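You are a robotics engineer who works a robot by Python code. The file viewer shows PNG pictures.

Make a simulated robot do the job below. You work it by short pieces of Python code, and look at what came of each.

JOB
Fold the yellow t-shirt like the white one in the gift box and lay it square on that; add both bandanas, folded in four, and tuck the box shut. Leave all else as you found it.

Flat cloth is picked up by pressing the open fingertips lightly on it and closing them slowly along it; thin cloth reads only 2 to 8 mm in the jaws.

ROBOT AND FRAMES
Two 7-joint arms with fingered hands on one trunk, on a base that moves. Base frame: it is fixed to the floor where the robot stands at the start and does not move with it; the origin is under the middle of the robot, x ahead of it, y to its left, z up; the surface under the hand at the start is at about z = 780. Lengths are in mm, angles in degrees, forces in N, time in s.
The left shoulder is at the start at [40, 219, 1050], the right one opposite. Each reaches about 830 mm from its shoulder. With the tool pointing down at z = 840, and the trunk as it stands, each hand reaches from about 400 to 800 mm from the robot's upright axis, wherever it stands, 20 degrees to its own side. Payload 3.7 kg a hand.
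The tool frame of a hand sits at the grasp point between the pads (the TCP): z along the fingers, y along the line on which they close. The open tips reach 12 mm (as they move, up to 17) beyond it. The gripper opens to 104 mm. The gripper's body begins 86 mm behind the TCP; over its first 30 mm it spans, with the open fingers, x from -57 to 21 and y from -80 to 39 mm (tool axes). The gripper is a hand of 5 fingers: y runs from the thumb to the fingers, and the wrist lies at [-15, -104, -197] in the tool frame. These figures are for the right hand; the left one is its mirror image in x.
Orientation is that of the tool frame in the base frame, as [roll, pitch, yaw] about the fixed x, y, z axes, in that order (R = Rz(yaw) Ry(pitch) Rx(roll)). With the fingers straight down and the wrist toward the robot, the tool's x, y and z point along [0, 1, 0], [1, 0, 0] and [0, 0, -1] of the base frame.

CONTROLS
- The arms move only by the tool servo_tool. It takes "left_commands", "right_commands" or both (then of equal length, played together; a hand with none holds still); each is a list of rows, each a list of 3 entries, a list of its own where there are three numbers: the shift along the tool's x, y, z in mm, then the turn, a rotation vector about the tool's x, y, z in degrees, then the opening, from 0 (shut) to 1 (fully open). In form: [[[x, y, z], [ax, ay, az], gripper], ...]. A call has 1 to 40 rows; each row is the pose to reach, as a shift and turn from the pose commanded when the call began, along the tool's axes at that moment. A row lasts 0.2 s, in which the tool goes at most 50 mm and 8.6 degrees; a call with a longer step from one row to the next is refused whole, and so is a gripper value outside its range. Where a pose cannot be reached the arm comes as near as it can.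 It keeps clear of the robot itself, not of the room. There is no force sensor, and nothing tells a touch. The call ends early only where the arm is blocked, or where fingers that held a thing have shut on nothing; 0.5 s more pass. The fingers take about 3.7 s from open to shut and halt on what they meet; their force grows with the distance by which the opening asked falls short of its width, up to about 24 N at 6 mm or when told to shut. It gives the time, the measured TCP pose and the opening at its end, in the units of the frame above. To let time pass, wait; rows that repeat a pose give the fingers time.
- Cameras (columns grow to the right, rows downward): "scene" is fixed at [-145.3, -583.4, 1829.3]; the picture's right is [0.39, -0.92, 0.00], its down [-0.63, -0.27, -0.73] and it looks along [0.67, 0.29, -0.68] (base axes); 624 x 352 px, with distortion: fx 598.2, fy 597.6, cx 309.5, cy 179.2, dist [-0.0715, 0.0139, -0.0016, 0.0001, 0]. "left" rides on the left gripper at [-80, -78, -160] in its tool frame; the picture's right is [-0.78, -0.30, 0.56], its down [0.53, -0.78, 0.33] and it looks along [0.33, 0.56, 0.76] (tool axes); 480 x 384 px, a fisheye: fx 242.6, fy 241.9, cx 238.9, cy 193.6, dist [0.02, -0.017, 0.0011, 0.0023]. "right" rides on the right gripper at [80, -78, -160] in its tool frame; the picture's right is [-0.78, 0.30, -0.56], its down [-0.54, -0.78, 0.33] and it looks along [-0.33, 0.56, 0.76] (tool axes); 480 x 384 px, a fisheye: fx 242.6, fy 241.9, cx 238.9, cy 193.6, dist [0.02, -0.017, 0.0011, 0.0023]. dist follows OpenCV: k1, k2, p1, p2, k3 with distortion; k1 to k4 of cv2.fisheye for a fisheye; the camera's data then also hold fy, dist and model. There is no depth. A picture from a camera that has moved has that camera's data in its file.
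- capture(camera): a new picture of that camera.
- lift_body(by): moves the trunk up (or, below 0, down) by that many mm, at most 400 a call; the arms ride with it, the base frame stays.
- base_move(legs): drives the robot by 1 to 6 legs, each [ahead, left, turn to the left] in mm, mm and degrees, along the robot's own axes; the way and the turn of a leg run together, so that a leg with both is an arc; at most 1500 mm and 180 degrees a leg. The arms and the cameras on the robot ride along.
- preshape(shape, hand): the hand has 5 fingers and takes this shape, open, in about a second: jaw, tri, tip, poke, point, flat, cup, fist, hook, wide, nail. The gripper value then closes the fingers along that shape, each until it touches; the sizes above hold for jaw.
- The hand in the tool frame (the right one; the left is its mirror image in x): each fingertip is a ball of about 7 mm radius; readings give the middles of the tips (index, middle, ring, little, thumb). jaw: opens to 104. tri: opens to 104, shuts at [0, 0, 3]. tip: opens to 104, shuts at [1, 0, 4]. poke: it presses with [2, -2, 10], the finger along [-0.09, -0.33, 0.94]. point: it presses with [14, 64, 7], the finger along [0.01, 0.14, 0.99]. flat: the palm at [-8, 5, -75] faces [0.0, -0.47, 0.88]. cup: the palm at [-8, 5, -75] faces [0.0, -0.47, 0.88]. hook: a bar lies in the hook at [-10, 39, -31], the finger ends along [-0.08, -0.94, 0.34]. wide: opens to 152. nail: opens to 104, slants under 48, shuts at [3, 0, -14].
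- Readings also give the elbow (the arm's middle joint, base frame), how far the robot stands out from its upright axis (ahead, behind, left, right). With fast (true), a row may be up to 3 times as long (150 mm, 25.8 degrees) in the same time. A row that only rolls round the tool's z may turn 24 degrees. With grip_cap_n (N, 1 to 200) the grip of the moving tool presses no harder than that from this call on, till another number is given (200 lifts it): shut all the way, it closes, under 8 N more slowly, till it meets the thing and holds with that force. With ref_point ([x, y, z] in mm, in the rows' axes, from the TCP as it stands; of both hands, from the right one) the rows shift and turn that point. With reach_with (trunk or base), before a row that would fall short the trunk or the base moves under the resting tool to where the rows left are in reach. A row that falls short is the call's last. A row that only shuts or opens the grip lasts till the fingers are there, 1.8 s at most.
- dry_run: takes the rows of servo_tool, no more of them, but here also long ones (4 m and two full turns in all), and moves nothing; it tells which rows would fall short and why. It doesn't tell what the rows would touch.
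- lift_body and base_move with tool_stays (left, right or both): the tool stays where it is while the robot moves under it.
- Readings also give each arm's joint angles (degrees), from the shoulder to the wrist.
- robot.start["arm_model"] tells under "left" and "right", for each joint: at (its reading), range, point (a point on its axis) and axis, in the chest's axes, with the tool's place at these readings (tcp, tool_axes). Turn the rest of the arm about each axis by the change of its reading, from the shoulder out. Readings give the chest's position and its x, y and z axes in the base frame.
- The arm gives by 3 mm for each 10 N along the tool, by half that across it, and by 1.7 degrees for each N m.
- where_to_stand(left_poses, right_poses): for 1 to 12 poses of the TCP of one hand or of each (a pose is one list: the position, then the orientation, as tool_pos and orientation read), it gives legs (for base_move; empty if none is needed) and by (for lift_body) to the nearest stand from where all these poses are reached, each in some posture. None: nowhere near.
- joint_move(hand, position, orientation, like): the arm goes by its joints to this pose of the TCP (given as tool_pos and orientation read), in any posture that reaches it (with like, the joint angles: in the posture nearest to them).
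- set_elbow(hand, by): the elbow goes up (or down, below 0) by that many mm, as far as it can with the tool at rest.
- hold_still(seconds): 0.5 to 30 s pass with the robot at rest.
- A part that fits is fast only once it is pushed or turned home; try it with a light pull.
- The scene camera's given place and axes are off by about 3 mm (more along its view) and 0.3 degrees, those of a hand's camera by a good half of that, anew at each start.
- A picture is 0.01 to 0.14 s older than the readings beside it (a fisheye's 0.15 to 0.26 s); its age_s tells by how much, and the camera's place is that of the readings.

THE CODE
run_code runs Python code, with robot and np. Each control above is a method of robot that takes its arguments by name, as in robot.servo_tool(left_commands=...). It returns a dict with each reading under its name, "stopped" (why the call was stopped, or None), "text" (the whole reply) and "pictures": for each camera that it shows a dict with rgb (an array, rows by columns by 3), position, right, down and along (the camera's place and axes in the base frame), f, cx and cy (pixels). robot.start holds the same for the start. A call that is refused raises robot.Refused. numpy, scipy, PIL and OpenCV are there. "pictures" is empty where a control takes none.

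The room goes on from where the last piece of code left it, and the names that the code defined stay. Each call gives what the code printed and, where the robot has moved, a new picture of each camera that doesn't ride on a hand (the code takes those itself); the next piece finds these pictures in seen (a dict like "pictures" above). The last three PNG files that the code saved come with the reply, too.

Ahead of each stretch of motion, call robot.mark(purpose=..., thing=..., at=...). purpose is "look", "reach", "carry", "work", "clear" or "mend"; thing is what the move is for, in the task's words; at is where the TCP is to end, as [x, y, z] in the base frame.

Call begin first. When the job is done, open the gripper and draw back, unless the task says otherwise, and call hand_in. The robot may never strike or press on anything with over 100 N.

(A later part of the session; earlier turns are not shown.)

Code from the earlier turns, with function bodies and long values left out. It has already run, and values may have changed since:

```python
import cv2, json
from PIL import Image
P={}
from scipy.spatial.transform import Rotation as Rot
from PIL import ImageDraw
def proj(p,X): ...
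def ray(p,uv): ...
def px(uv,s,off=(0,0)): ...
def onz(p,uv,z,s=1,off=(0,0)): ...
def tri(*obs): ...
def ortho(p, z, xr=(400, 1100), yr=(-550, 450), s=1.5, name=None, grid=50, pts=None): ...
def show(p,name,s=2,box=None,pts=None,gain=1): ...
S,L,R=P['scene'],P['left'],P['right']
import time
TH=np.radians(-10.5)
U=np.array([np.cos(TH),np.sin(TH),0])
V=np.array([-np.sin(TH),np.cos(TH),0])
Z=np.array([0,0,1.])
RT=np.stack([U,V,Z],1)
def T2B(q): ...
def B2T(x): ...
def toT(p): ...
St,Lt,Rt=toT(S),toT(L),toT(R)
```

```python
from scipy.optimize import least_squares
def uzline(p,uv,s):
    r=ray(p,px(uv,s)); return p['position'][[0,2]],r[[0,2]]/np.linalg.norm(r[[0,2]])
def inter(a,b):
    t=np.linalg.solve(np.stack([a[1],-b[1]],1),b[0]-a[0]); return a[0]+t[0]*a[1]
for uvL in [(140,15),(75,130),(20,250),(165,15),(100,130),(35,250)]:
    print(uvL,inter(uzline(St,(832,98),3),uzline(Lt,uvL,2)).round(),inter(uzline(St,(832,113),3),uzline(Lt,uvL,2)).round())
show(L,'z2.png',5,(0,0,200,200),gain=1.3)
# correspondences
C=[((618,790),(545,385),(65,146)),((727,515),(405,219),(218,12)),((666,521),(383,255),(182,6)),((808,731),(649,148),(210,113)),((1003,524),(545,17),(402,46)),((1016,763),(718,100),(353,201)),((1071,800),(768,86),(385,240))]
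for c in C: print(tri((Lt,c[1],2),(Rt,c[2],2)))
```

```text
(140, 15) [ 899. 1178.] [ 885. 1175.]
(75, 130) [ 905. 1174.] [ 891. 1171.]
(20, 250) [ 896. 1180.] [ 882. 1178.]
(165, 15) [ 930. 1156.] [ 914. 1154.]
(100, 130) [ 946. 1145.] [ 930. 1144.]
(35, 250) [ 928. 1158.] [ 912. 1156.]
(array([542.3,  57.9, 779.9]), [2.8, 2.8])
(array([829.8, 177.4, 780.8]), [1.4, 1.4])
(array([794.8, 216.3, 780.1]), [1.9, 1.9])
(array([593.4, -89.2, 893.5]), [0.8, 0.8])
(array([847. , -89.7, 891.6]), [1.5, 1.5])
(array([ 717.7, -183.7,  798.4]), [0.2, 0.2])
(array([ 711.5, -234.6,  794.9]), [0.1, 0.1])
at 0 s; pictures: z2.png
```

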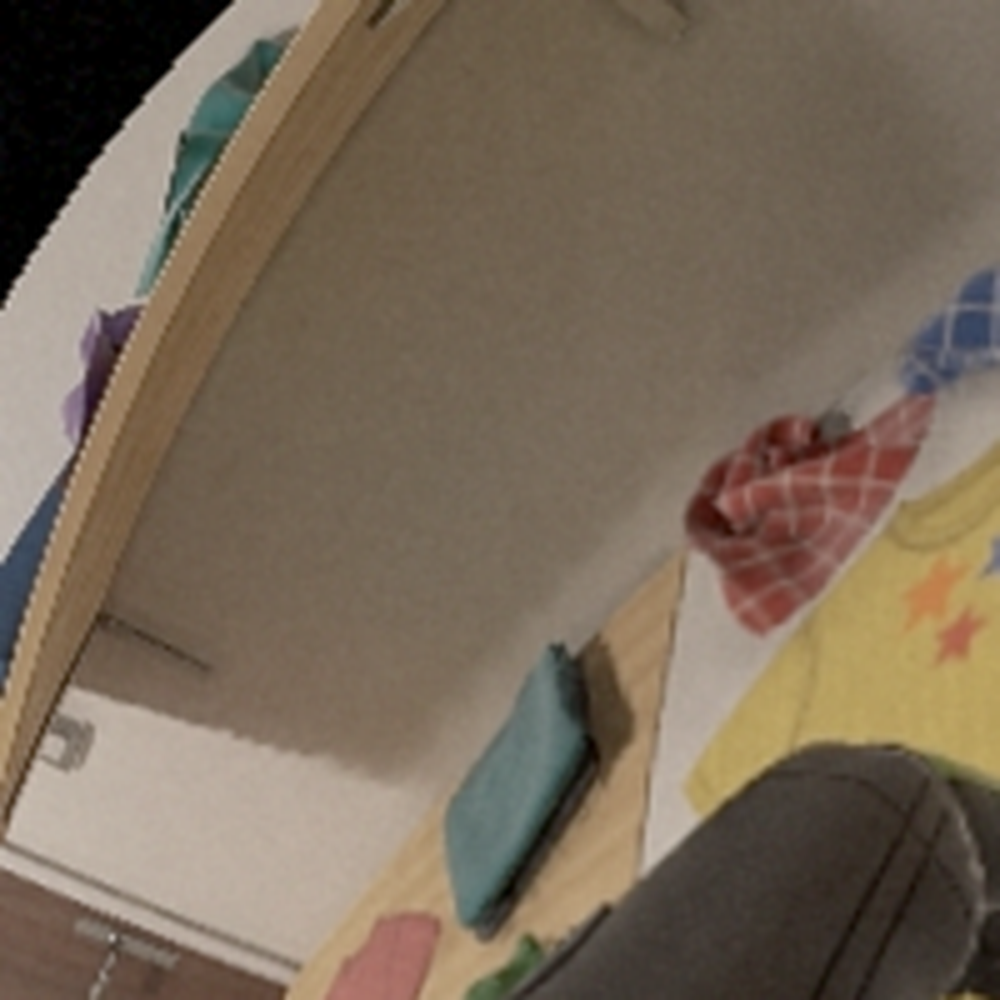

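```python
from scipy.interpolate import PchipInterpolator, CubicHermiteSpline
AM=robot.start['arm_model']
def fk(h,q):
    m=AM[h]; Rm=np.eye(3); t=np.zeros(3); pts=[];axs=[]
    for i in range(7):
        a=np.array(m['axis'][i]);a=a/np.linalg.norm(a);p=np.array(m['point'][i])
        pts.append(Rm@p+t);axs.append(Rm@a)
        Ri=cv2.Rodrigues(a*np.radians(q[i]-m['at'][i]))[0]
        t=Rm@(p-Ri@p)+t; Rm=Rm@Ri
    return Rm@np.array(m['tcp'])+t, Rm@np.array(m['tool_axes']).T, np.array(pts),np.array(axs)
def ik(h,pos,Rd,q0,it=60,margin=4):
    rg=np.array(AM[h]['range']); q=np.array(q0,float); lo=rg[:,0]+margin;hi=rg[:,1]-margin
    for k in range(it):
        p,Rm,pts,axs=fk(h,q)
        e=np.r_[pos-p,200*cv2.Rodrigues(Rd@Rm.T)[0].ravel()]
        if np.linalg.norm(e)<.3 and k>3: break
        J=np.vstack([np.cross(axs,p-pts).T,200*axs.T])
        n=np.linalg.norm(e); 
        if n>60: e=e*60/n
        free=np.ones(7,bool)
        for _ in range(3):
            Jf=J*free; Ji=Jf.T@np.linalg.inv(Jf@Jf.T+25*np.eye(6))
            x=(q-rg.mean(1))/(rg[:,1]-rg[:,0])*2
            dq=np.degrees(Ji@e+(np.eye(7)-Ji@Jf)@(-0.05*x**5*free))
            b=((q+dq<lo)|(q+dq>hi))&free
            if not b.any(): break
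            free&=~b
        q=np.clip(q+dq,lo,hi)
    p,Rm,pts,axs=fk(h,q)
    return q,np.linalg.norm(np.r_[pos-p,200*cv2.Rodrigues(Rd@Rm.T)[0].ravel()]),pts
R0=np.array([[0,1,0],[1,0,0],[0,0,-1.]]).T
def ori(yaw,pitch=0,roll=0):
    # table frame; yaw = heading of tool y; pitch>0: tool z leans to +y; roll>0: tool z leans to +x
    return Rot.from_euler('z',yaw,degrees=True).as_matrix()@R0@Rot.from_euler('x',-pitch,degrees=True).as_matrix()@Rot.from_euler('y',roll,degrees=True).as_matrix()
def unori(Rm):
    a=Rot.from_matrix(Rm@R0.T).as_euler('ZYX',degrees=True)
    return np.array([a[0],-a[1],a[2]])
print(unori(ori(40,20,10)))
def test(h,poses,st,q0=None,verbose=True):
    # st=(u,v,heading,chest z)
    Rc=Rot.from_euler('z',st[2],degrees=True).as_matrix(); c=np.array([st[0],st[1],st[3]])
    q=np.array(AM[h]['at']) if q0 is None else q0; out=[]
    for ps in poses:
        q,e,pts=ik(h,Rc.T@(np.array(ps[:3])-c),Rc.T@ori(*ps[3:6]),q)
        out.append(e)
        if verbose: print(h,ps,'err %.1f'%e,q.round(),'elbow',(Rc@pts[3]+c).round(),'wrist',(Rc@pts[5]+c).round())
    return max(out)
for st in [(180,207,0,1049),(150,207,0,1100),(200,207,0,1150)]:
    print(st)
    test('left',[(800,200,900,-45,0,0),(890,125,792,-90,0,10),(890,289,940,-90,0,20),(890,289,792,-90,0,10),(890,125,940,-90,0,20)],st)
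    test('right',[(600,-50,900,45,0,0),(565,125,792,90,0,0),(565,289,940,90,0,0),(565,289,792,90,0,0),(565,125,940,90,0,0)],st)
```

```text
[40. 20. 10.]
(180, 207, 0, 1049)
left (800, 200, 900, -45, 0, 0) err 0.0 [ 93.  15. -85.  64.  87. -59.   4.] elbow [ 530.  491. 1066.] wrist [ 737.  285. 1097.]
left (890, 125, 792, -90, 0, 10) err 60.9 [  88.   -3. -110.   32.  135.  -41.  -73.] elbow [ 534.  393. 1034.] wrist [784. 248. 981.]
left (890, 289, 940, -90, 0, 20) err 11.3 [ 94.   6. -74.  21. 108. -72. -85.] elbow [ 535.  444. 1080.] wrist [ 820.  394. 1127.]
left (890, 289, 792, -90, 0, 10) err 32.7 [ 82.   6. -75.  21. 108. -65. -87.] elbow [ 534.  444. 1008.] wrist [822. 393. 987.]
left (890, 125, 940, -90, 0, 20) err 79.5 [ 95.  -4. -76.  17. 106. -64. -78.] elbow [ 533.  388. 1080.] wrist [ 811.  306. 1120.]
right (600, -50, 900, 45, 0, 0) err 0.1 [ 38.  56. -13. 119.  81. -91.  -4.] elbow [ 346. -271.  921.] wrist [ 537. -134. 1097.]
right (565, 125, 792, 90, 0, 0) err 0.0 [ 41.  34. -38. 114.  79. -88. -32.] elbow [ 408. -176.  856.] wrist [580.  21. 989.]
right (565, 289, 940, 90, 0, 0) err 0.0 [ 68.   6. -46. 101.  78. -96.  -8.] elbow [519. -29. 946.] wrist [ 580.  185. 1137.]
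right (565, 289, 792, 90, 0, 0) err 0.0 [ 52.  12. -56. 102.  67. -82. -18.] elbow [474. -60. 867.] wrist [580. 185. 989.]
right (565, 125, 940, 90, 0, 0) err 0.0 [ 64.  33. -37. 112.  95. -98. -18.] elbow [ 471. -171.  943.] wrist [ 580.   21. 1137.]
(150, 207, 0, 1100)
left (800, 200, 900, -45, 0, 0) err 0.0 [ 88.  10. -87.  52.  90. -54.  -4.] elbow [ 505.  464. 1092.] wrist [ 737.  285. 1097.]
left (890, 125, 792, -90, 0, 10) err 98.5 [ 72.   1. -71.  35.  86. -43. -65.] elbow [ 493.  415. 1010.] wrist [751. 278. 980.]
left (890, 289, 940, -90, 0, 20) err 26.9 [ 85.  -2. -12.  16.  47. -74. -93.] elbow [ 506.  414. 1091.] wrist [ 797.  393. 1123.]
left (890, 289, 792, -90, 0, 10) err 56.6 [ 72.  -2. -12.  16.  47. -66. -95.] elbow [ 497.  413. 1022.] wrist [787. 391. 989.]
left (890, 125, 940, -90, 0, 20) err 48.1 [ 91. -10. -90.  16. 119. -51. -80.] elbow [ 498.  354. 1107.] wrist [ 771.  246. 1114.]
right (600, -50, 900, 45, 0, 0) err 0.0 [ 34.  52. -15. 113.  75. -86. -10.] elbow [ 316. -257.  947.] wrist [ 537. -134. 1097.]
right (565, 125, 792, 90, 0, 0) err 0.0 [ 38.  31. -39. 104.  75. -85. -42.] elbow [ 373. -163.  891.] wrist [580.  21. 989.]
right (565, 289, 940, 90, 0, 0) err 0.0 [ 62.   6. -47.  96.  72. -93. -17.] elbow [476. -29. 965.] wrist [ 580.  185. 1137.]
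right (565, 289, 792, 90, 0, 0) err 0.0 [ 48.  10. -55.  93.  64. -78. -28.] elbow [429. -50. 897.] wrist [580. 185. 989.]
right (565, 125, 940, 90, 0, 0) err 0.0 [ 57.  31. -38. 107.  88. -95. -27.] elbow [ 431. -164.  964.] wrist [ 580.   21. 1137.]
(200, 207, 0, 1150)
left (800, 200, 900, -45, 0, 0) err 0.2 [ 86.  18. -94.  71.  82. -48.  11.] elbow [ 546.  506. 1128.] wrist [ 737.  285. 1097.]
left (890, 125, 792, -90, 0, 10) err 67.8 [  79.   -0. -106.   39.  124.  -32.  -70.] elbow [ 549.  409. 1083.] wrist [776. 248. 990.]
left (890, 289, 940, -90, 0, 20) err 0.2 [ 89.  11. -95.  31. 128. -60. -88.] elbow [ 554.  471. 1145.] wrist [ 836.  394. 1130.]
left (890, 289, 792, -90, 0, 10) err 30.4 [ 75.   5. -90.  17. 125. -57. -96.] elbow [ 546.  435. 1067.] wrist [826. 394. 992.]
left (890, 125, 940, -90, 0, 20) err 25.3 [ 86. -11. -83.  11. 118. -58. -87.] elbow [ 546.  350. 1133.] wrist [ 826.  263. 1120.]
right (600, -50, 900, 45, 0, 0) err 0.0 [ 14.  51.  -4. 123.  70. -83. -12.] elbow [ 307. -256.  962.] wrist [ 537. -134. 1097.]
right (565, 125, 792, 90, 0, 0) err 0.0 [ 25.  32. -36. 111.  68. -82. -43.] elbow [ 369. -166.  907.] wrist [580.  21. 989.]
right (565, 289, 940, 90, 0, 0) err 0.0 [ 49.   6. -46. 108.  63. -95. -15.] elbow [489. -27. 955.] wrist [ 580.  185. 1137.]
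right (565, 289, 792, 90, 0, 0) err 0.0 [ 36.  11. -54. 100.  54. -78. -28.] elbow [432. -53. 902.] wrist [580. 185. 989.]
right (565, 125, 940, 90, 0, 0) err 0.0 [ 44.  33. -34. 119.  82. -94. -25.] elbow [ 440. -173.  967.] wrist [ 580.   21. 1137.]
at 0 s; pictures: none, as the robot has not moved
```

```python
def evalst(h,poses,st,q0=None):
    Rc=Rot.from_euler('z',st[2],degrees=True).as_matrix(); c=np.array([st[0],st[1],st[3]])
    q=np.array(AM[h]['at']) if q0 is None else q0; E=0;M=1e9;ez=1e9;q4=[]
    rg=np.array(AM[h]['range'])
    for ps in poses:
        q,e,pts=ik(h,Rc.T@(np.array(ps[:3])-c),Rc.T@ori(*ps[3:6]),q,it=40)
        E=max(E,e);M=min(M,np.min(np.minimum(q-rg[:,0],rg[:,1]-q))); ez=min(ez,(Rc@pts[3]+c)[2]); q4.append(q[3])
    return round(E,1),round(M),round(ez),round(min(q4)),round(max(q4))
PL=[(800,200,900,-45,0,0),(885,125,792,-85,0,5),(885,289,940,-85,0,20),(885,289,792,-85,0,5),(885,125,940,-85,0,20),(735,282,792,-90,15*-1,0)]
PR=[(600,-50,900,45,0,0),(560,125,792,85,0,0),(560,289,940,85,0,0),(560,289,792,85,0,0),(560,125,940,85,0,0),(735,132,792,90,-15,0)]
for u0 in [220,260]:
  for hd,v0 in [(0,180),(0,130),(-15,260),(-15,200),(-25,300),(-25,240)]:
    for cz in [1100]:
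        st=(u0,v0,hd,cz); print(st,evalst('left',PL,st),evalst('right',PR,st))
# base outline from left camera
for uv in [(640,765),(665,700),(700,655),(750,628),(800,617),(860,635),(900,670),(918,710)]:
    print(uv,onz(L,uv,150,2).round(),onz(L,uv,250,2).round())
ortho(Rt,797,(580,880),(-360,-60),3,'o1.png',grid=20);ortho(Lt,797,(580,880),(-360,-60),3,'o2.png',grid=20);
```

```text
(220, 180, 0, 1100) (np.float64(33.3), 6, 1041, 8, 80) (np.float64(0.1), 14, 868, 73, 130)
(220, 130, 0, 1100) (np.float64(28.1), 26, 969, 30, 83) (np.float64(0.1), 11, 871, 68, 133)
(220, 260, -15, 1100) (np.float64(3.5), 8, 1020, 10, 90) (np.float64(0.2), 20, 884, 56, 114)
(220, 200, -15, 1100) (np.float64(0.1), 31, 1033, 33, 96) (np.float64(0.3), 16, 883, 52, 117)
(220, 300, -25, 1100) (np.float64(0.0), 33, 1035, 35, 97) (np.float64(0.1), 14, 896, 35, 104)
(220, 240, -25, 1100) (np.float64(0.3), 41, 1039, 50, 103) (np.float64(0.2), 7, 894, 33, 105)
(260, 180, 0, 1100) (np.float64(0.2), 13, 1027, 15, 92) (np.float64(0.1), 6, 857, 85, 138)
(260, 130, 0, 1100) (np.float64(0.2), 26, 1029, 32, 95) (np.float64(6.6), 5, 876, 81, 139)
(260, 260, -15, 1100) (np.float64(0.1), 35, 1034, 44, 100) (np.float64(0.2), 17, 870, 72, 123)
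(260, 200, -15, 1100) (np.float64(0.2), 38, 1037, 56, 106) (np.float64(0.2), 16, 871, 69, 125)
(260, 300, -25, 1100) (np.float64(0.2), 38, 1042, 55, 106) (np.float64(0.2), 19, 882, 58, 113)
(260, 240, -25, 1100) (np.float64(0.2), 32, 1048, 66, 112) (np.float64(0.2), 14, 882, 56, 115)
(640, 765) [ 78. 254. 150.] [107. 214. 250.]
(665, 700) [194. 161. 150.] [210. 130. 250.]
(700, 655) [251.  66. 150.] [261.  46. 250.]
(750, 628) [257. -38. 150.] [266. -47. 250.]
(800, 617) [ 231. -128.  150.] [ 243. -128.  250.]
(860, 635) [ 142. -213.  150.] [ 164. -204.  250.]
(900, 670) [  39. -257.  150.] [  71. -243.  250.]
(918, 710) [ -55. -263.  150.] [ -12. -249.  250.]
at 0 s; pictures: o1.png, o2.png
```

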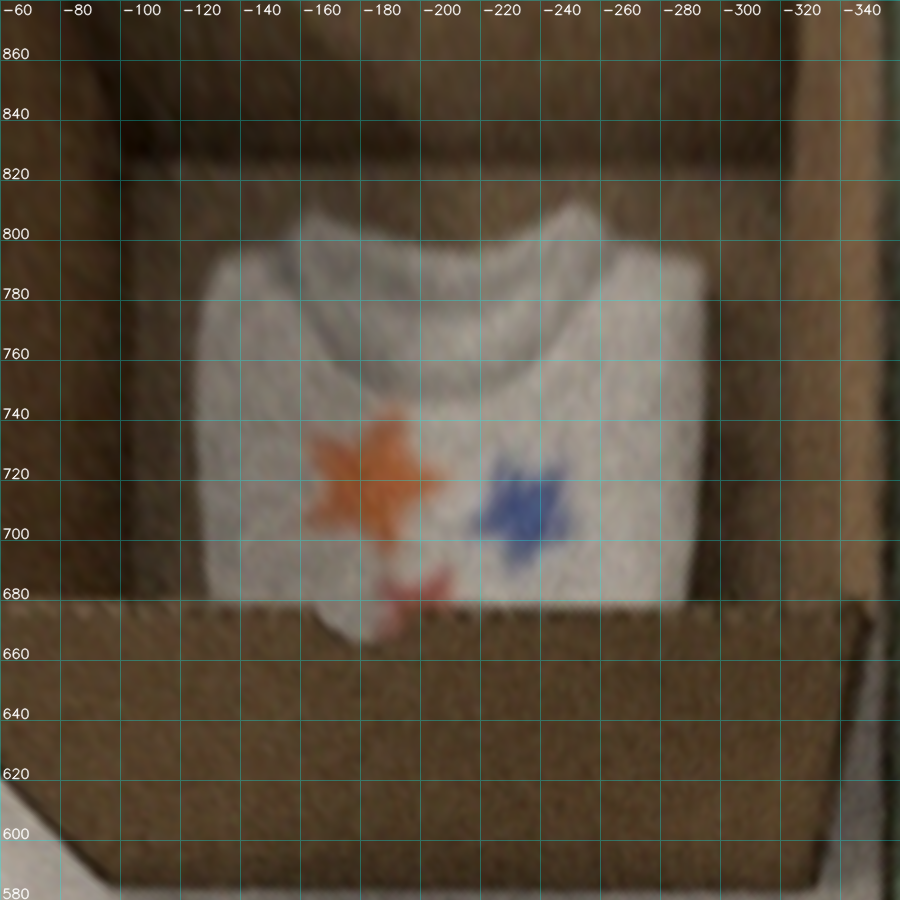

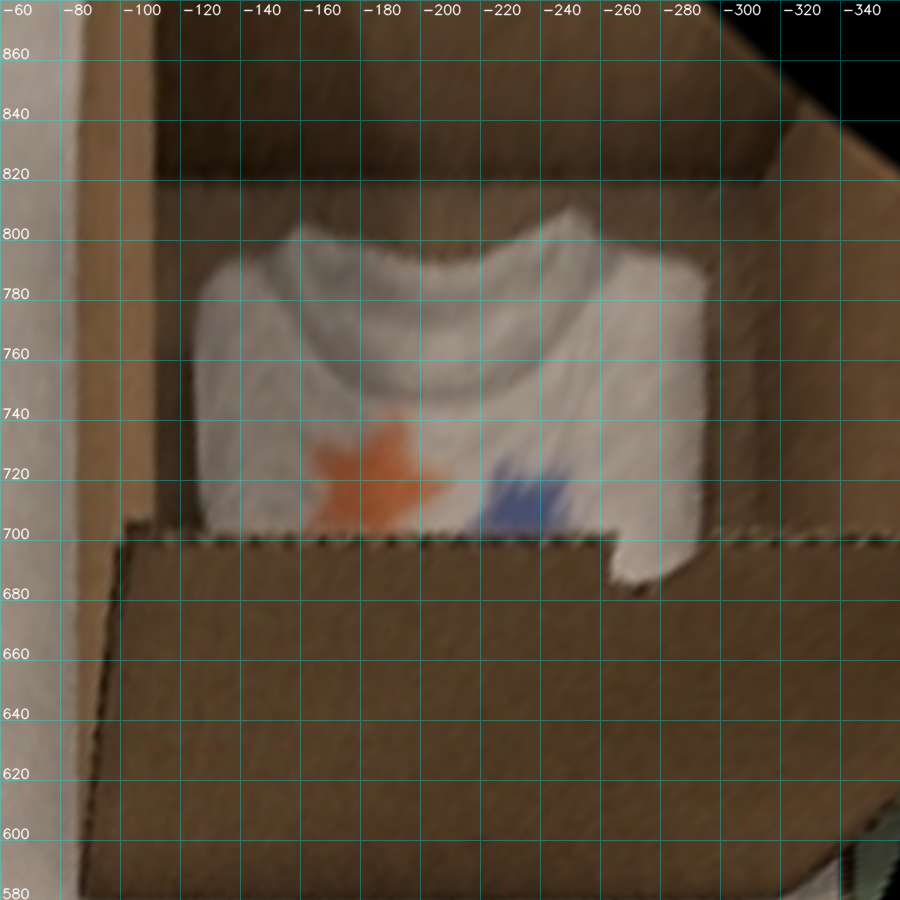

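```python
ST={'r':robot.start}
CMD={}
def meas(h,r=None):
    r=r or ST['r']
    return B2T(r[h+'_tool_pos']), RT.T@Rot.from_euler('xyz',r[h+'_orientation'],degrees=True).as_matrix()
def sync(hs=('left','right')):
    for h in hs:
        p,Rm=meas(h); g=CMD[h][2] if h in CMD else 1.0
        CMD[h]=(p,Rm,g)
def upd(r):
    ST['r']={**ST['r'],**r}; return r
def stand():
    x,y,hd=ST['r']['robot x, y, heading']; q=B2T([x,y,0]); return (q[0],q[1],hd+10.5,ST['r']['chest position'][2])
def rep(hs=('left','right')):
    r=ST['r']; print('t',r['time_s'],'stopped',r['stopped'],'stand',np.round(stand(),1))
    for h in hs:
        p,Rm=meas(h); print(' ',h,p.round(1),unori(Rm).round(1),'w',r[h+'_width'],'| meas-cmd',(p-CMD[h][0]).round(1),'q',np.round(r[h+'_joint angles']).astype(int),'elb',B2T(r[h+'_elbow']).round())
def mark(purpose,thing,at): robot.mark(purpose=purpose,thing=thing,at=[round(float(x),1) for x in T2B(at[:3])])
def goto_stand(u,v,hd,**kw):
    s=stand(); a=np.radians(s[2]); d=np.array([u-s[0],v-s[1]]); 
    loc=np.array([np.cos(a)*d[0]+np.sin(a)*d[1],-np.sin(a)*d[0]+np.cos(a)*d[1]])
    t=np.radians(hd-s[2])
    if abs(t)>1e-3 and ARC:
        M=np.array([[np.sin(t),-(1-np.cos(t))],[1-np.cos(t),np.sin(t)]])/t; loc=np.linalg.solve(M,loc)
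    r=upd(robot.base_move(legs=[[float(loc[0]),float(loc[1]),float(hd-s[2])]],**kw)); sync(); return r
ARC=True
def cap(c):
    p=robot.capture(camera=c)['pictures'][c]; return toT(p)
sync()
mark('reach','yellow t-shirt',(670,130,995))
upd(robot.lift_body(by=60)); sync(); rep()
goto_stand(255,110,8); rep()
R1=cap('right');L1=cap('left');S1=cap('scene')
show(R1,'a.png',2);show(L1,'b.png',2)
ortho(R1,797,(560,880),(-360,-60),3,'o1.png',grid=20);
```

```text
t 1.3 stopped None stand [-5.0000e-01  1.1000e+00  1.0400e+01  1.1096e+03]
  left [426.3  31.1 993.7] [10.7 -0.4  0.1] w 103.6 | meas-cmd [0. 0. 0.] q [103  11 -87 110  68 -96  97] elb [ 293.  321. 1182.]
  right [ 472.8 -356.1 1039.1] [10.3 -0.   0.3] w 103.6 | meas-cmd [0. 0. 0.] q [  26   71   16  114   74 -101   18] elb [ 194. -493. 1029.]
t 4.0 stopped None stand [ 260.5  113.4    8.5 1109.6]
  left [679.9 125.7 993.9] [ 8.6 -0.4  0.1] w 103.6 | meas-cmd [0. 0. 0.] q [103  11 -87 110  68 -96  97] elb [ 558.  420. 1182.]
  right [ 711.8 -263.  1039.7] [ 8.1 -0.   0.2] w 103.6 | meas-cmd [0. 0. 0.] q [  26   71   16  114   74 -101   18] elb [ 428. -390. 1029.]
at 4 s; pictures: scene, a.png, b.png, o1.png
```

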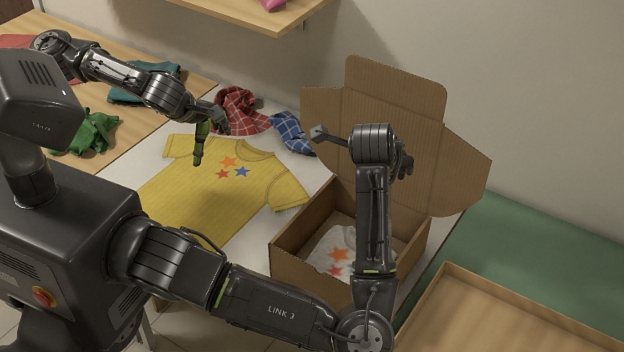

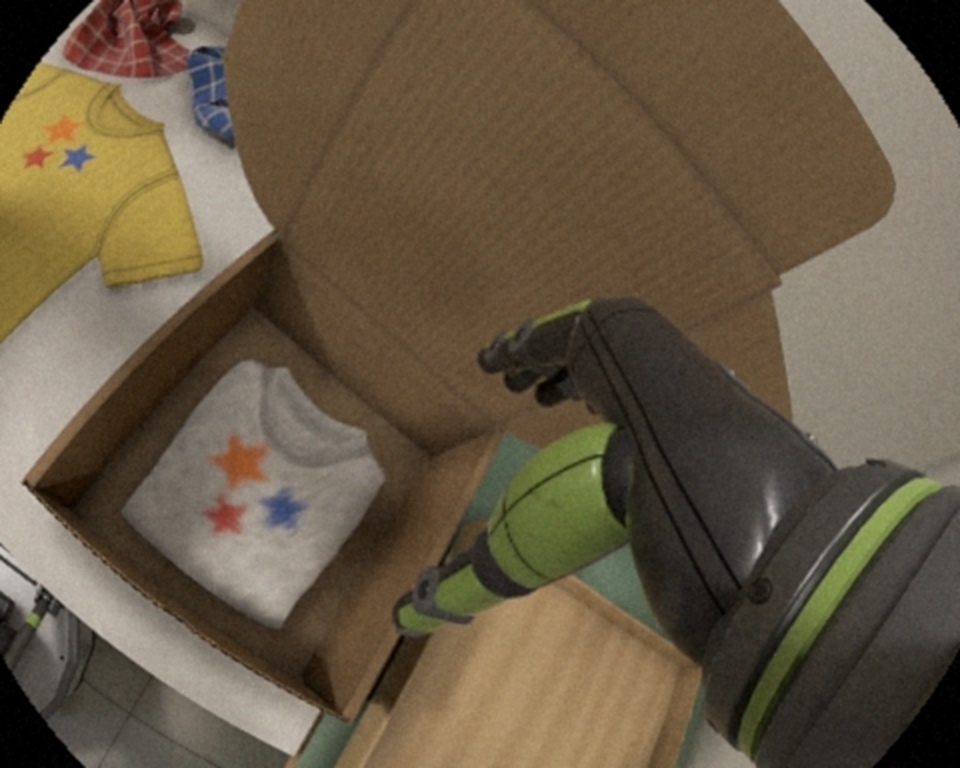

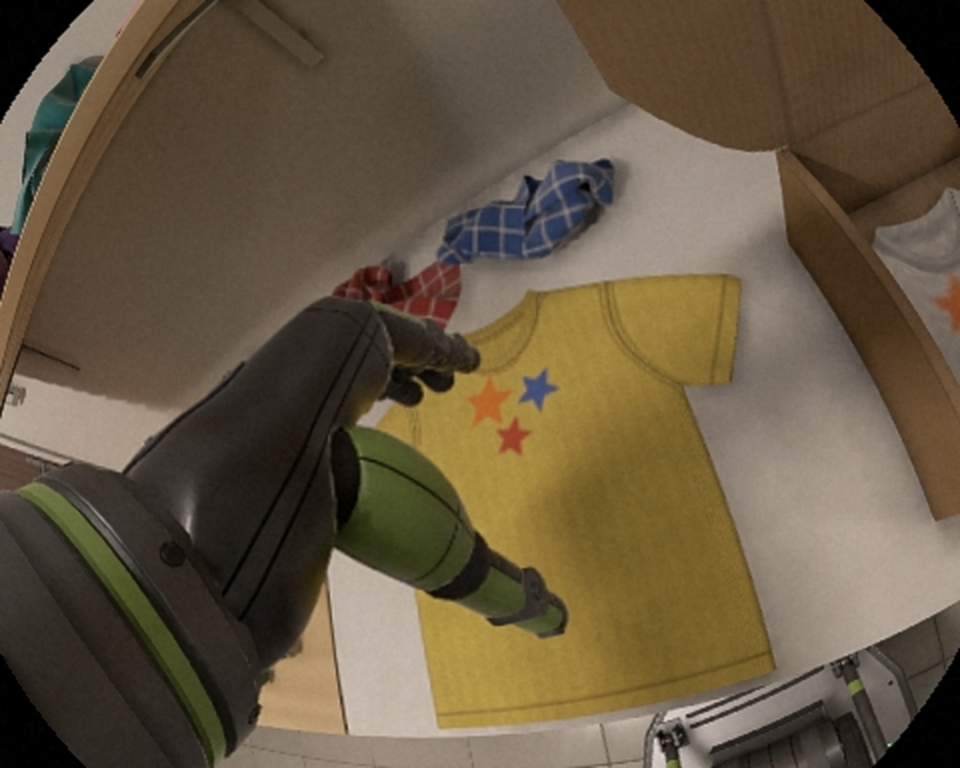

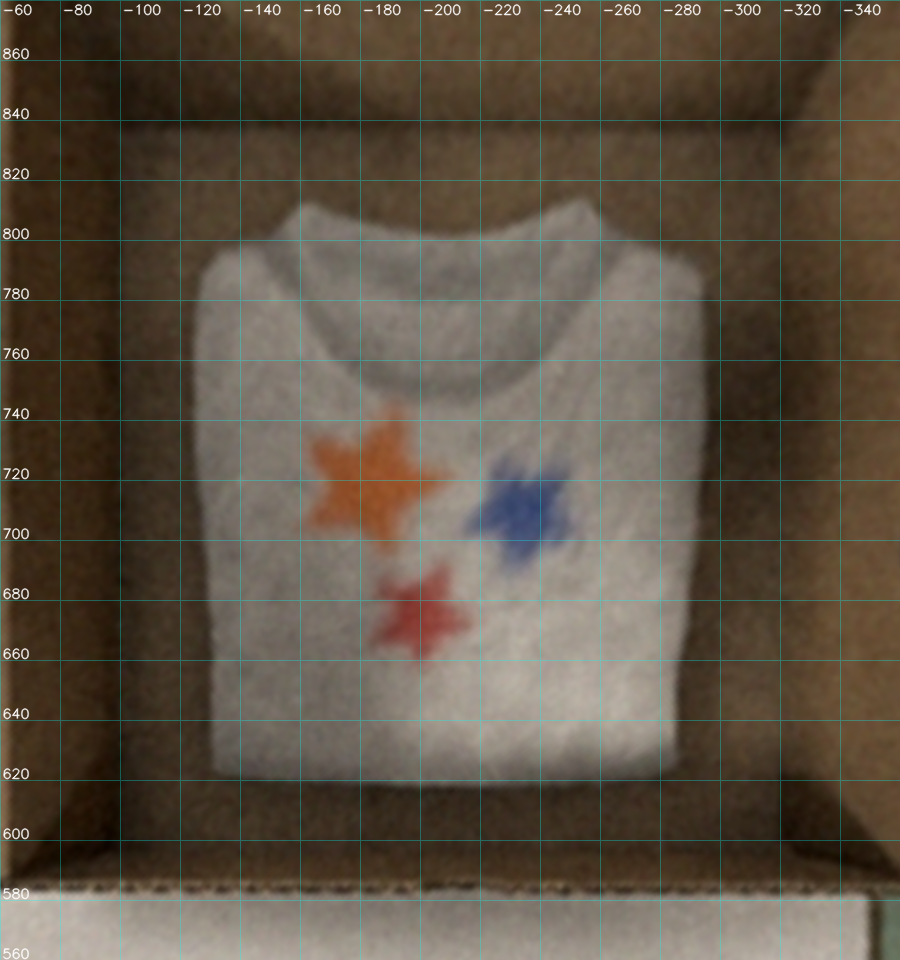

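```python
ortho(L1,782,(500,1150),(-100,520),1.7,'o1.png');
print('hem R',tri((Lt,(545,385),2),(L1,(775,668),2),(Rt,(65,146),2)))
print('blue',tri((Lt,(405,219),2),(L1,(538,390),2),(R1,(77,158),2),(Rt,(218,12),2)))
print('red',tri((Lt,(383,255),2),(L1,(513,437),2),(R1,(36,158),2),(Rt,(182,6),2)))
print('sleeve tip R',tri((Lt,(551,123),2),(L1,(741,277),2),(R1,(202,269),2)))
print('sleeve low R',tri((Lt,(528,187),2),(L1,(730,383),2),(R1,(106,287),2)))
print('box FL',tri((Lt,(649,148),2),(Rt,(210,113),2),(R1,(24,482),2)))
print('box FR',tri((Rt,(452,343),2),(R1,(347,720),2)))
print('box BL',tri((Lt,(545,17),2),(Rt,(402,46),2),(R1,(275,231),2),(L1,(777,150),2)))
print('box BR',tri((Rt,(566,196),2),(R1,(503,433),2)))
print('lid TR',tri((Rt,(746,40),2),(R1,(778,283),2)))
print('w orange',tri((Lt,(718,100),2),(Rt,(353,201),2),(R1,(240,462),2)))
print('w blue',tri((Lt,(768,86),2),(Rt,(385,240),2),(R1,(283,510),2)))
show(L1,'a.png',8,(200,325,400,384))
show(L1,'b.png',8,(250,120,390,210))
```

```text
hem R (array([540.5,  55.4, 783.2]), [3.0, 0.7, 3.0])
blue (array([827.3, 176.1, 782.5]), [1.4, 2.2, 1.9, 1.7])
red (array([792.7, 213.8, 781.9]), [2.1, 1.7, 1.5, 1.8])
sleeve tip R (array([837.7, -32.1, 780.1]), [1.3, 1.4, 1.7])
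sleeve low R (array([755.1,  19. , 782.1]), [1.4, 1.4, 2.3])
box FL (array([593.9, -88.7, 893.2]), [1.1, 0.6, 0.7])
box FR (array([ 593.2, -333.5,  889.7]), [0.3, 0.3])
box BL (array([848.6, -89.2, 891.4]), [2.1, 0.9, 1.2, 0.5])
box BR (array([ 841.4, -332.3,  896.9]), [0.5, 0.5])
lid TR (array([ 846.5, -324.5, 1140.4]), [0.7, 0.7])
w orange (array([ 718. , -183.5,  798.1]), [0.3, 0.3, 0.4])
w blue (array([ 709.6, -234.6,  796.5]), [0.9, 0.4, 0.7])
at 4 s; pictures: o1.png, a.png, b.png
```

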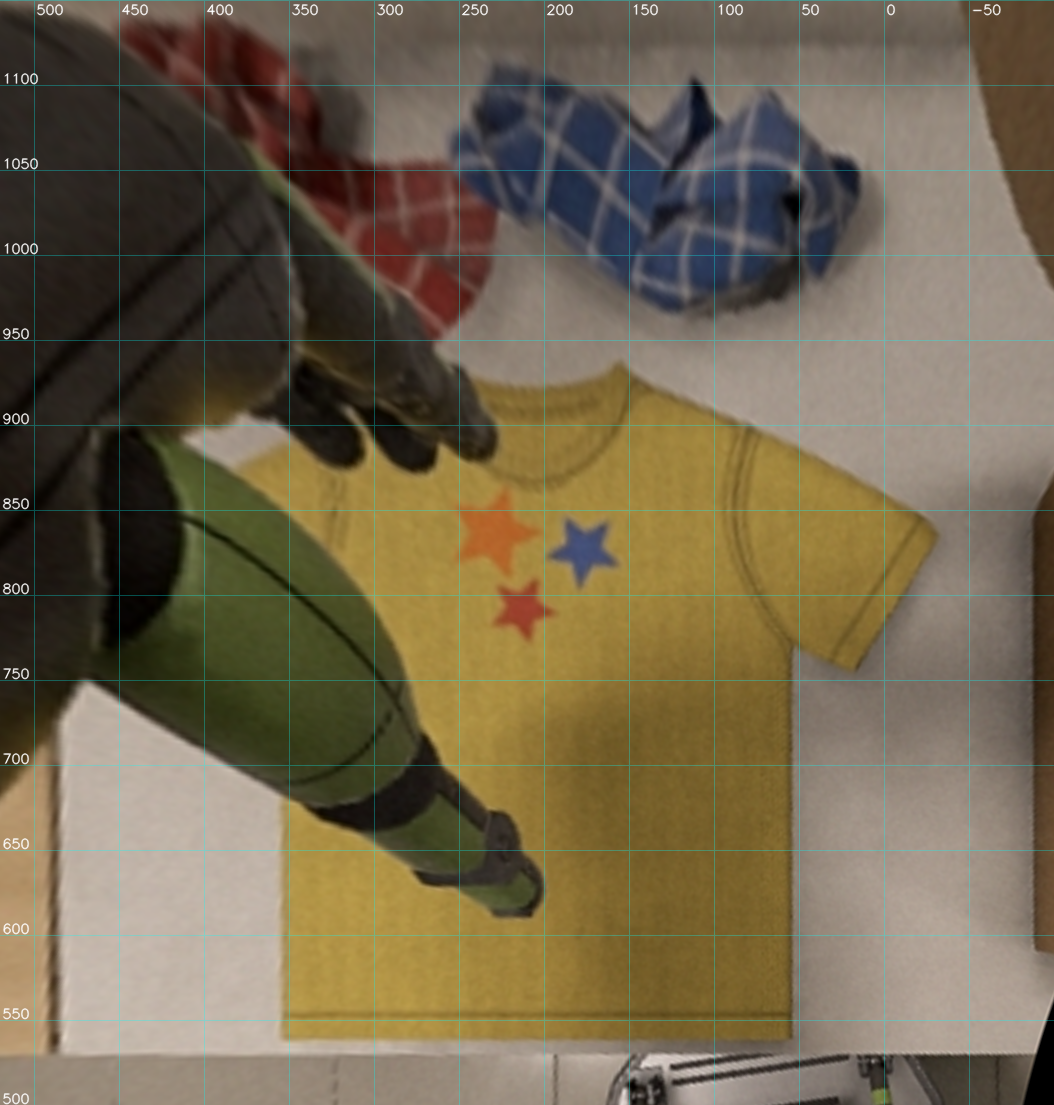

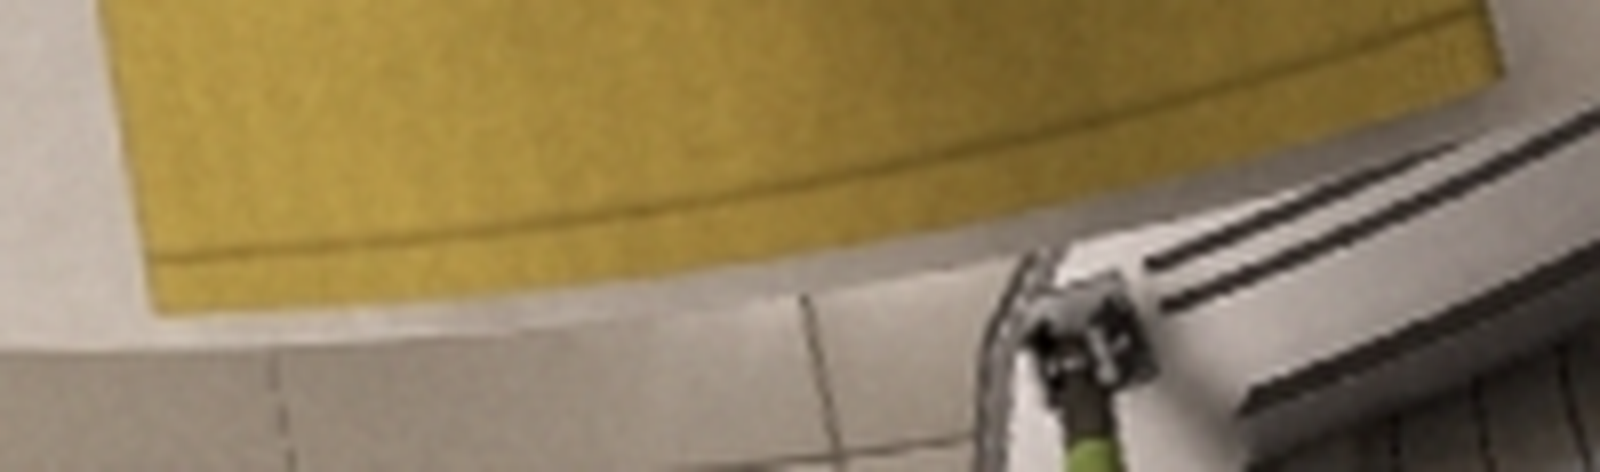

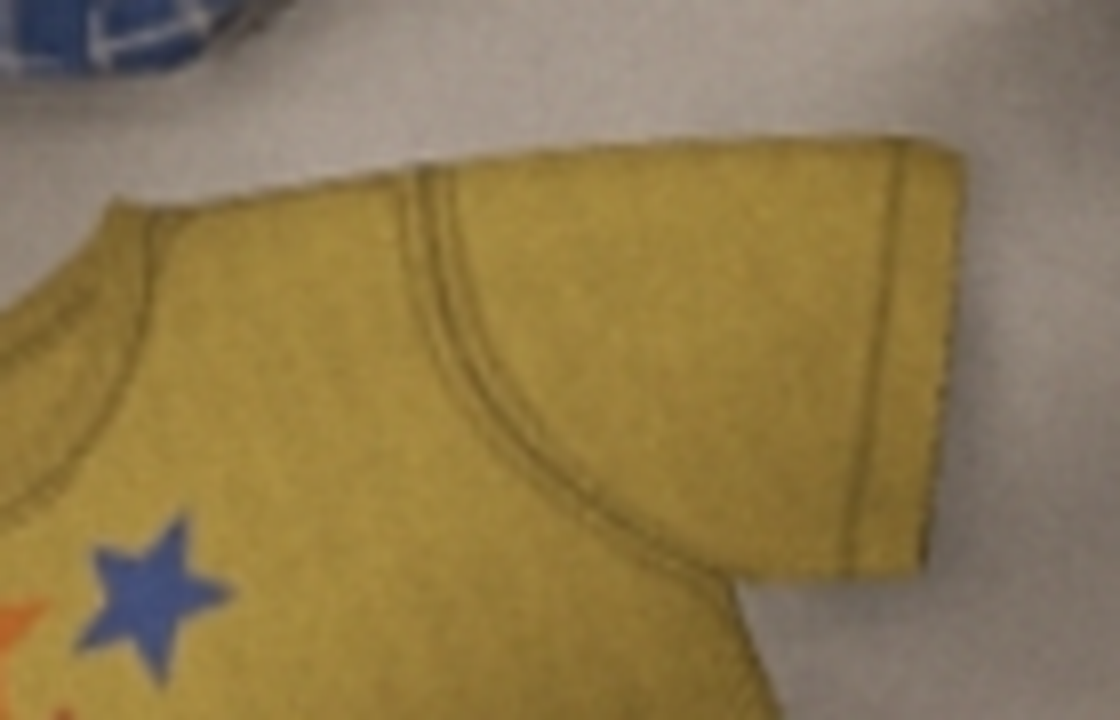

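```python
# scene camera refinement
CP=[((618,790),(540,55,782)),((727,515),(827,176,782.5)),((666,521),(792.7,213.8,782)),((808,731),(593.9,-88.7,893)),((1003,524),(847.5,-89.2,892.5)),((1293,650),(843,-332.5,895)),((1332,370),(846.5,-324.5,1140.4)),((1016,763),(718,-183.5,798)),((1071,800),(709.6,-234.6,796.5)),((826,638),(755,19,782)),((821,458),(937,156,782))]
def adj(p,x):
    q=dict(p); Rr=Rot.from_rotvec(np.radians(x[:3])).as_matrix()
    for k in ['right','down','along']: q[k]=Rr@p[k]
    q['position']=p['position']+x[3:]; return q
def res(x):
    q=adj(St,x); return np.r_[(proj(q,[c[1] for c in CP])-np.array([px(c[0],3) for c in CP])).ravel()/.6,x[:3]/.3,x[3:]/4]
sol=least_squares(res,np.zeros(6)); SADJ=sol.x; print(SADJ.round(2),(res(SADJ)[:-6]*.6).round(1))
def cap(c):
    p=toT(robot.capture(camera=c)['pictures'][c]); return adj(p,SADJ) if c=='scene' else p
def cur(h):
    p,Rm,g=CMD[h]; return np.r_[p,unori(Rm),g]
def traj(h,keys):
    # keys: (row index, [u,v,z,yaw,pitch,roll,grip])
    t=[0]+[k[0] for k in keys]; Y=np.array([cur(h)]+[k[1] for k in keys],float)
    d=PchipInterpolator(t,Y).derivative()(t); d[0]*=.4; d[-1]*=.15
    return CubicHermiteSpline(t,Y,d)(np.arange(1,t[-1]+1))
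def rows_of(h,Y):
    p0,Rc,g=CMD[h]; rows=[]
    for y in Y:
        rows.append([[float(a) for a in Rc.T@(y[:3]-p0)],[float(a) for a in np.degrees(Rot.from_matrix(Rc.T@ori(*y[3:6])).as_rotvec())],float(np.clip(y[6],0,1))])
    return rows
def steps(h,Y):
    Y=np.vstack([cur(h),Y]); dp=np.linalg.norm(np.diff(Y[:,:3],axis=0),axis=1).max()
    da=max(np.degrees(Rot.from_matrix(ori(*a[3:6]).T@ori(*b[3:6])).magnitude()) for a,b in zip(Y[:-1],Y[1:]))
    return round(dp,1),round(da,1)
def go(left=None,right=None,dry=False,quiet=False,**kw):
    Ys={}
    for h,k in (('left',left),('right',right)):
        if k is not None: Ys[h]=k if isinstance(k,np.ndarray) else traj(h,k)
    n=max(len(y) for y in Ys.values())
    for h in Ys: Ys[h]=np.vstack([Ys[h]]+[Ys[h][-1:]]*(n-len(Ys[h])))
    args={h+'_commands':rows_of(h,Y) for h,Y in Ys.items()}
    if dry:
        print({h:steps(h,Y) for h,Y in Ys.items()}); r=robot.dry_run(**args); print(r['text']); return r
    t0=time.time()
    r=upd(robot.servo_tool(**args,**kw))
    for h,Y in Ys.items(): CMD[h]=(Y[-1,:3].copy(),ori(*Y[-1,3:6]),Y[-1,6])
    extra=[l for l in r['text'].split('\n') if not any(l.startswith(k) for k in r.keys())]
    if r['stopped'] or extra: print('!!',r['stopped'],extra)
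    if not quiet: rep(tuple(Ys)); print('  wall %.0fs'%(time.time()-t0))
    if r['stopped']: sync(tuple(Ys))
    return r
mark('reach','yellow t-shirt',(652,75,994))
goto_stand(255,228,-15); rep()
KL=[(7,[800,135,930,-45,0,5,.7]),(15,[886,120,825,-88,0,3,.4])]
KR=[(7,[550,-70,990,35,0,0,.7]),(11,[556,70,915,68,0,0,.5]),(16,[560,120,825,88,0,0,.4])]
go(KL,KR,dry=True)
```

```text
[-0.03  0.01 -0.15  0.6  -2.91 -2.59] [-0.3  0.9  0.   0.2  0.7  0.4  0.3 -0.3  0.3 -0.5 -1.1 -0.1  0.7  0.4
  0.2 -0.4 -0.2  0.  -0.2  0.1 -0.2 -0.8]
t 5.7 stopped None stand [ 249.6  227.6  -14.9 1109.5]
  left [646.1  68.3 993.7] [-14.5  -0.3   0.2] w 103.6 | meas-cmd [0. 0. 0.] q [103  11 -87 110  68 -96  97] elb [ 649.  388. 1182.]
  right [ 523.2 -301.8 1038.4] [-15.   -0.    0.4] w 103.6 | meas-cmd [0. 0. 0.] q [  26   71   16  114   74 -101   18] elb [ 212. -305. 1029.]
{'left': (np.float64(31.2), np.float64(6.8)), 'right': (np.float64(45.4), np.float64(9.2))}
every row is in reach
left fingertips at the last pose, as now bent (base frame): [[878.0, -97.0, 823.0], [895.0, -101.0, 823.0], [911.0, -104.0, 828.0], [926.0, -104.0, 848.0], [902.0, 17.0, 824.0]]
right fingertips at the last pose, as now bent (base frame): [[579.0, 76.0, 823.0], [595.0, 74.0, 822.0], [612.0, 70.0, 826.0], [626.0, 65.0, 845.0], [559.0, -39.0, 824.0]]
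at 6 s; pictures: scene
```

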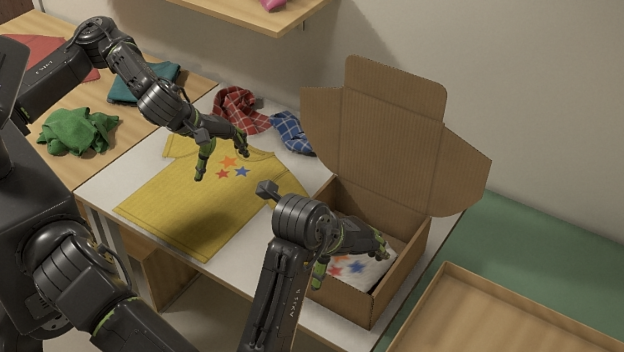

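```python
KL=[(8,[800,135,930,-45,0,5,.7]),(17,[886,120,815,-88,0,3,.4])]
KR=[(8,[550,-70,990,35,0,0,.7]),(12,[556,70,910,66,0,0,.5]),(17,[560,120,815,88,0,0,.4])]
print(steps('left',traj('left',KL)),steps('right',traj('right',KR)))
mark('reach','yellow t-shirt',(886,120,815))
r=go(KL,KR)
print(r['left_fingertips'],r['right_fingertips'])
R2=cap('right');L2=cap('left')
show(R2,'a.png',2);show(L2,'b.png',2)
```

```text
(np.float64(27.2), np.float64(6.1)) (np.float64(46.1), np.float64(8.4))
t 10.4 stopped None stand [ 249.5  227.9  -14.9 1109.8]
  left [885.1 122.1 815.9] [-87.9   0.1   2.8] w 41.9 | meas-cmd [-0.9  2.1  0.9] q [ 77  14 -79  41 105 -60 -57] elb [ 652.  406. 1044.]
  right [559.5 122.6 814.9] [87.9 -0.   0. ] w 41.6 | meas-cmd [-0.5  2.6 -0.1] q [ 39  28 -49 117  74 -86 -34] elb [ 382. -176.  896.]
  wall 5s
[[-5.8, 28.1, 4.1], [10.8, 27.9, 4.0], [26.9, 28.5, 0.7], [43.0, 30.9, -11.7], [-0.4, -29.3, 3.9]] [[5.8, 28.3, 4.6], [-10.5, 28.4, 3.0], [-27.2, 28.8, -0.2], [-42.8, 31.0, -12.1], [0.0, -29.0, 3.6]]
at 10 s; pictures: scene, a.png, b.png
```

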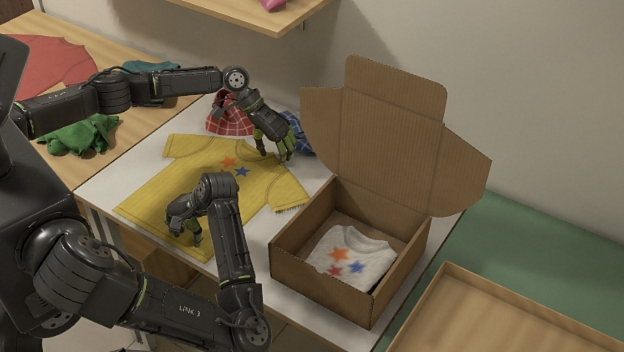

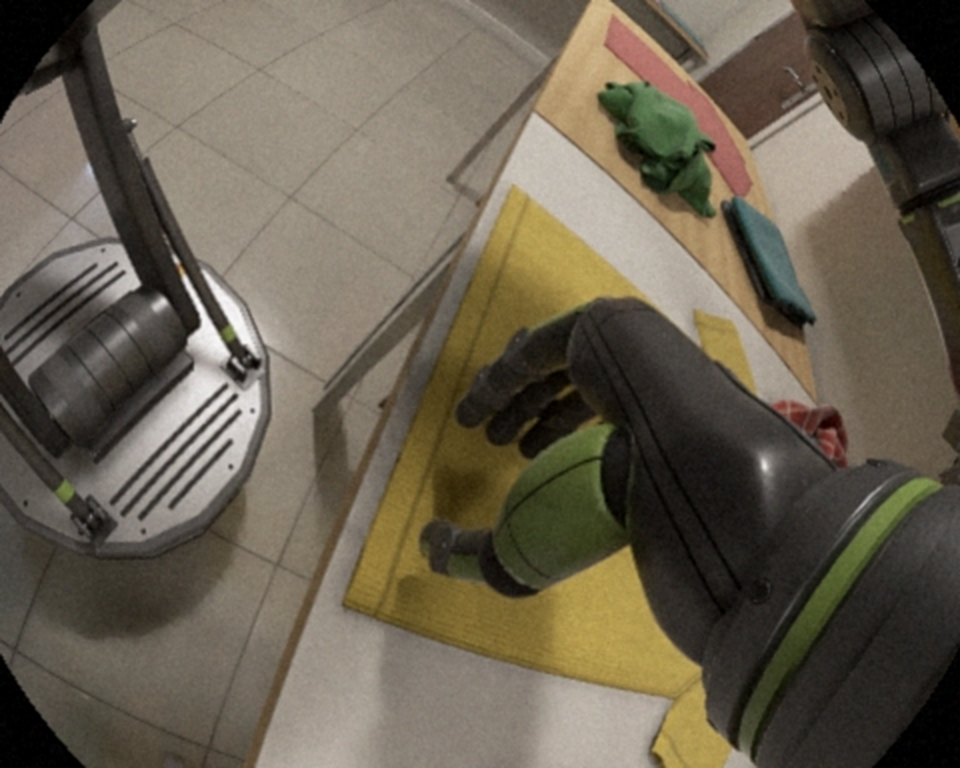

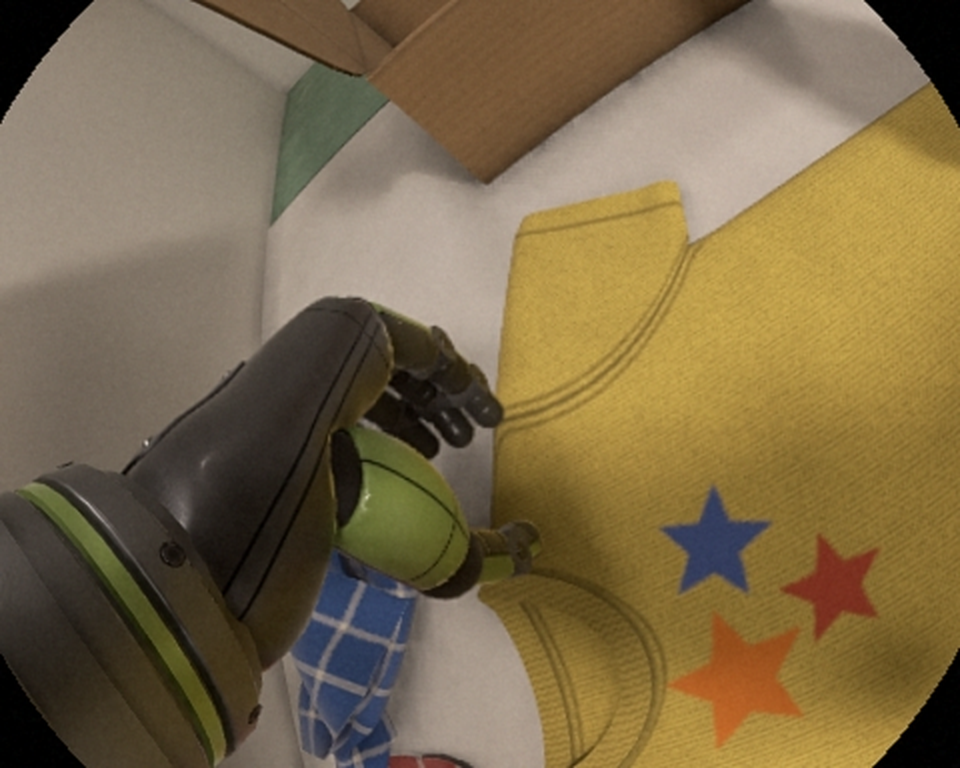

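```python
show(R2,'a.png',7,(150,220,390,384),gain=1.2);show(L2,'b.png',8,(220,260,360,384))
o1=ortho(L2,782,(700,980),(-60,300),2.2,grid=20,pts=[(886,120)]);o2=ortho(R2,782,(500,780),(20,380),2.2,grid=20,pts=[(560,120)])
Image.fromarray(np.hstack([o1,o2])).save('o1.png')
print('blue',tri((L2,(716,543),2),(L1,(538,390),2)),tri((L2,(716,543),2),(R1,(77,158),2)))
print('red',tri((L2,(835,586),2),(L1,(513,437),2)))
print('hemR',tri((R2,(344,604),2),(L1,(775,668),2)),tri((R2,(344,604),2),(Rt,(65,146),2)))
```

```text
blue (array([822.5, 177.9, 782. ]), [3.1, 3.1]) (array([824.4, 178.5, 782.9]), [4.6, 4.6])
red (array([788.5, 213.1, 785.3]), [3.0, 3.0])
hemR (array([540. ,  57.5, 782.3]), [2.7, 2.7]) (array([543.4,  60.1, 779.1]), [2.2, 2.2])
at 10 s; pictures: a.png, b.png, o1.png
```

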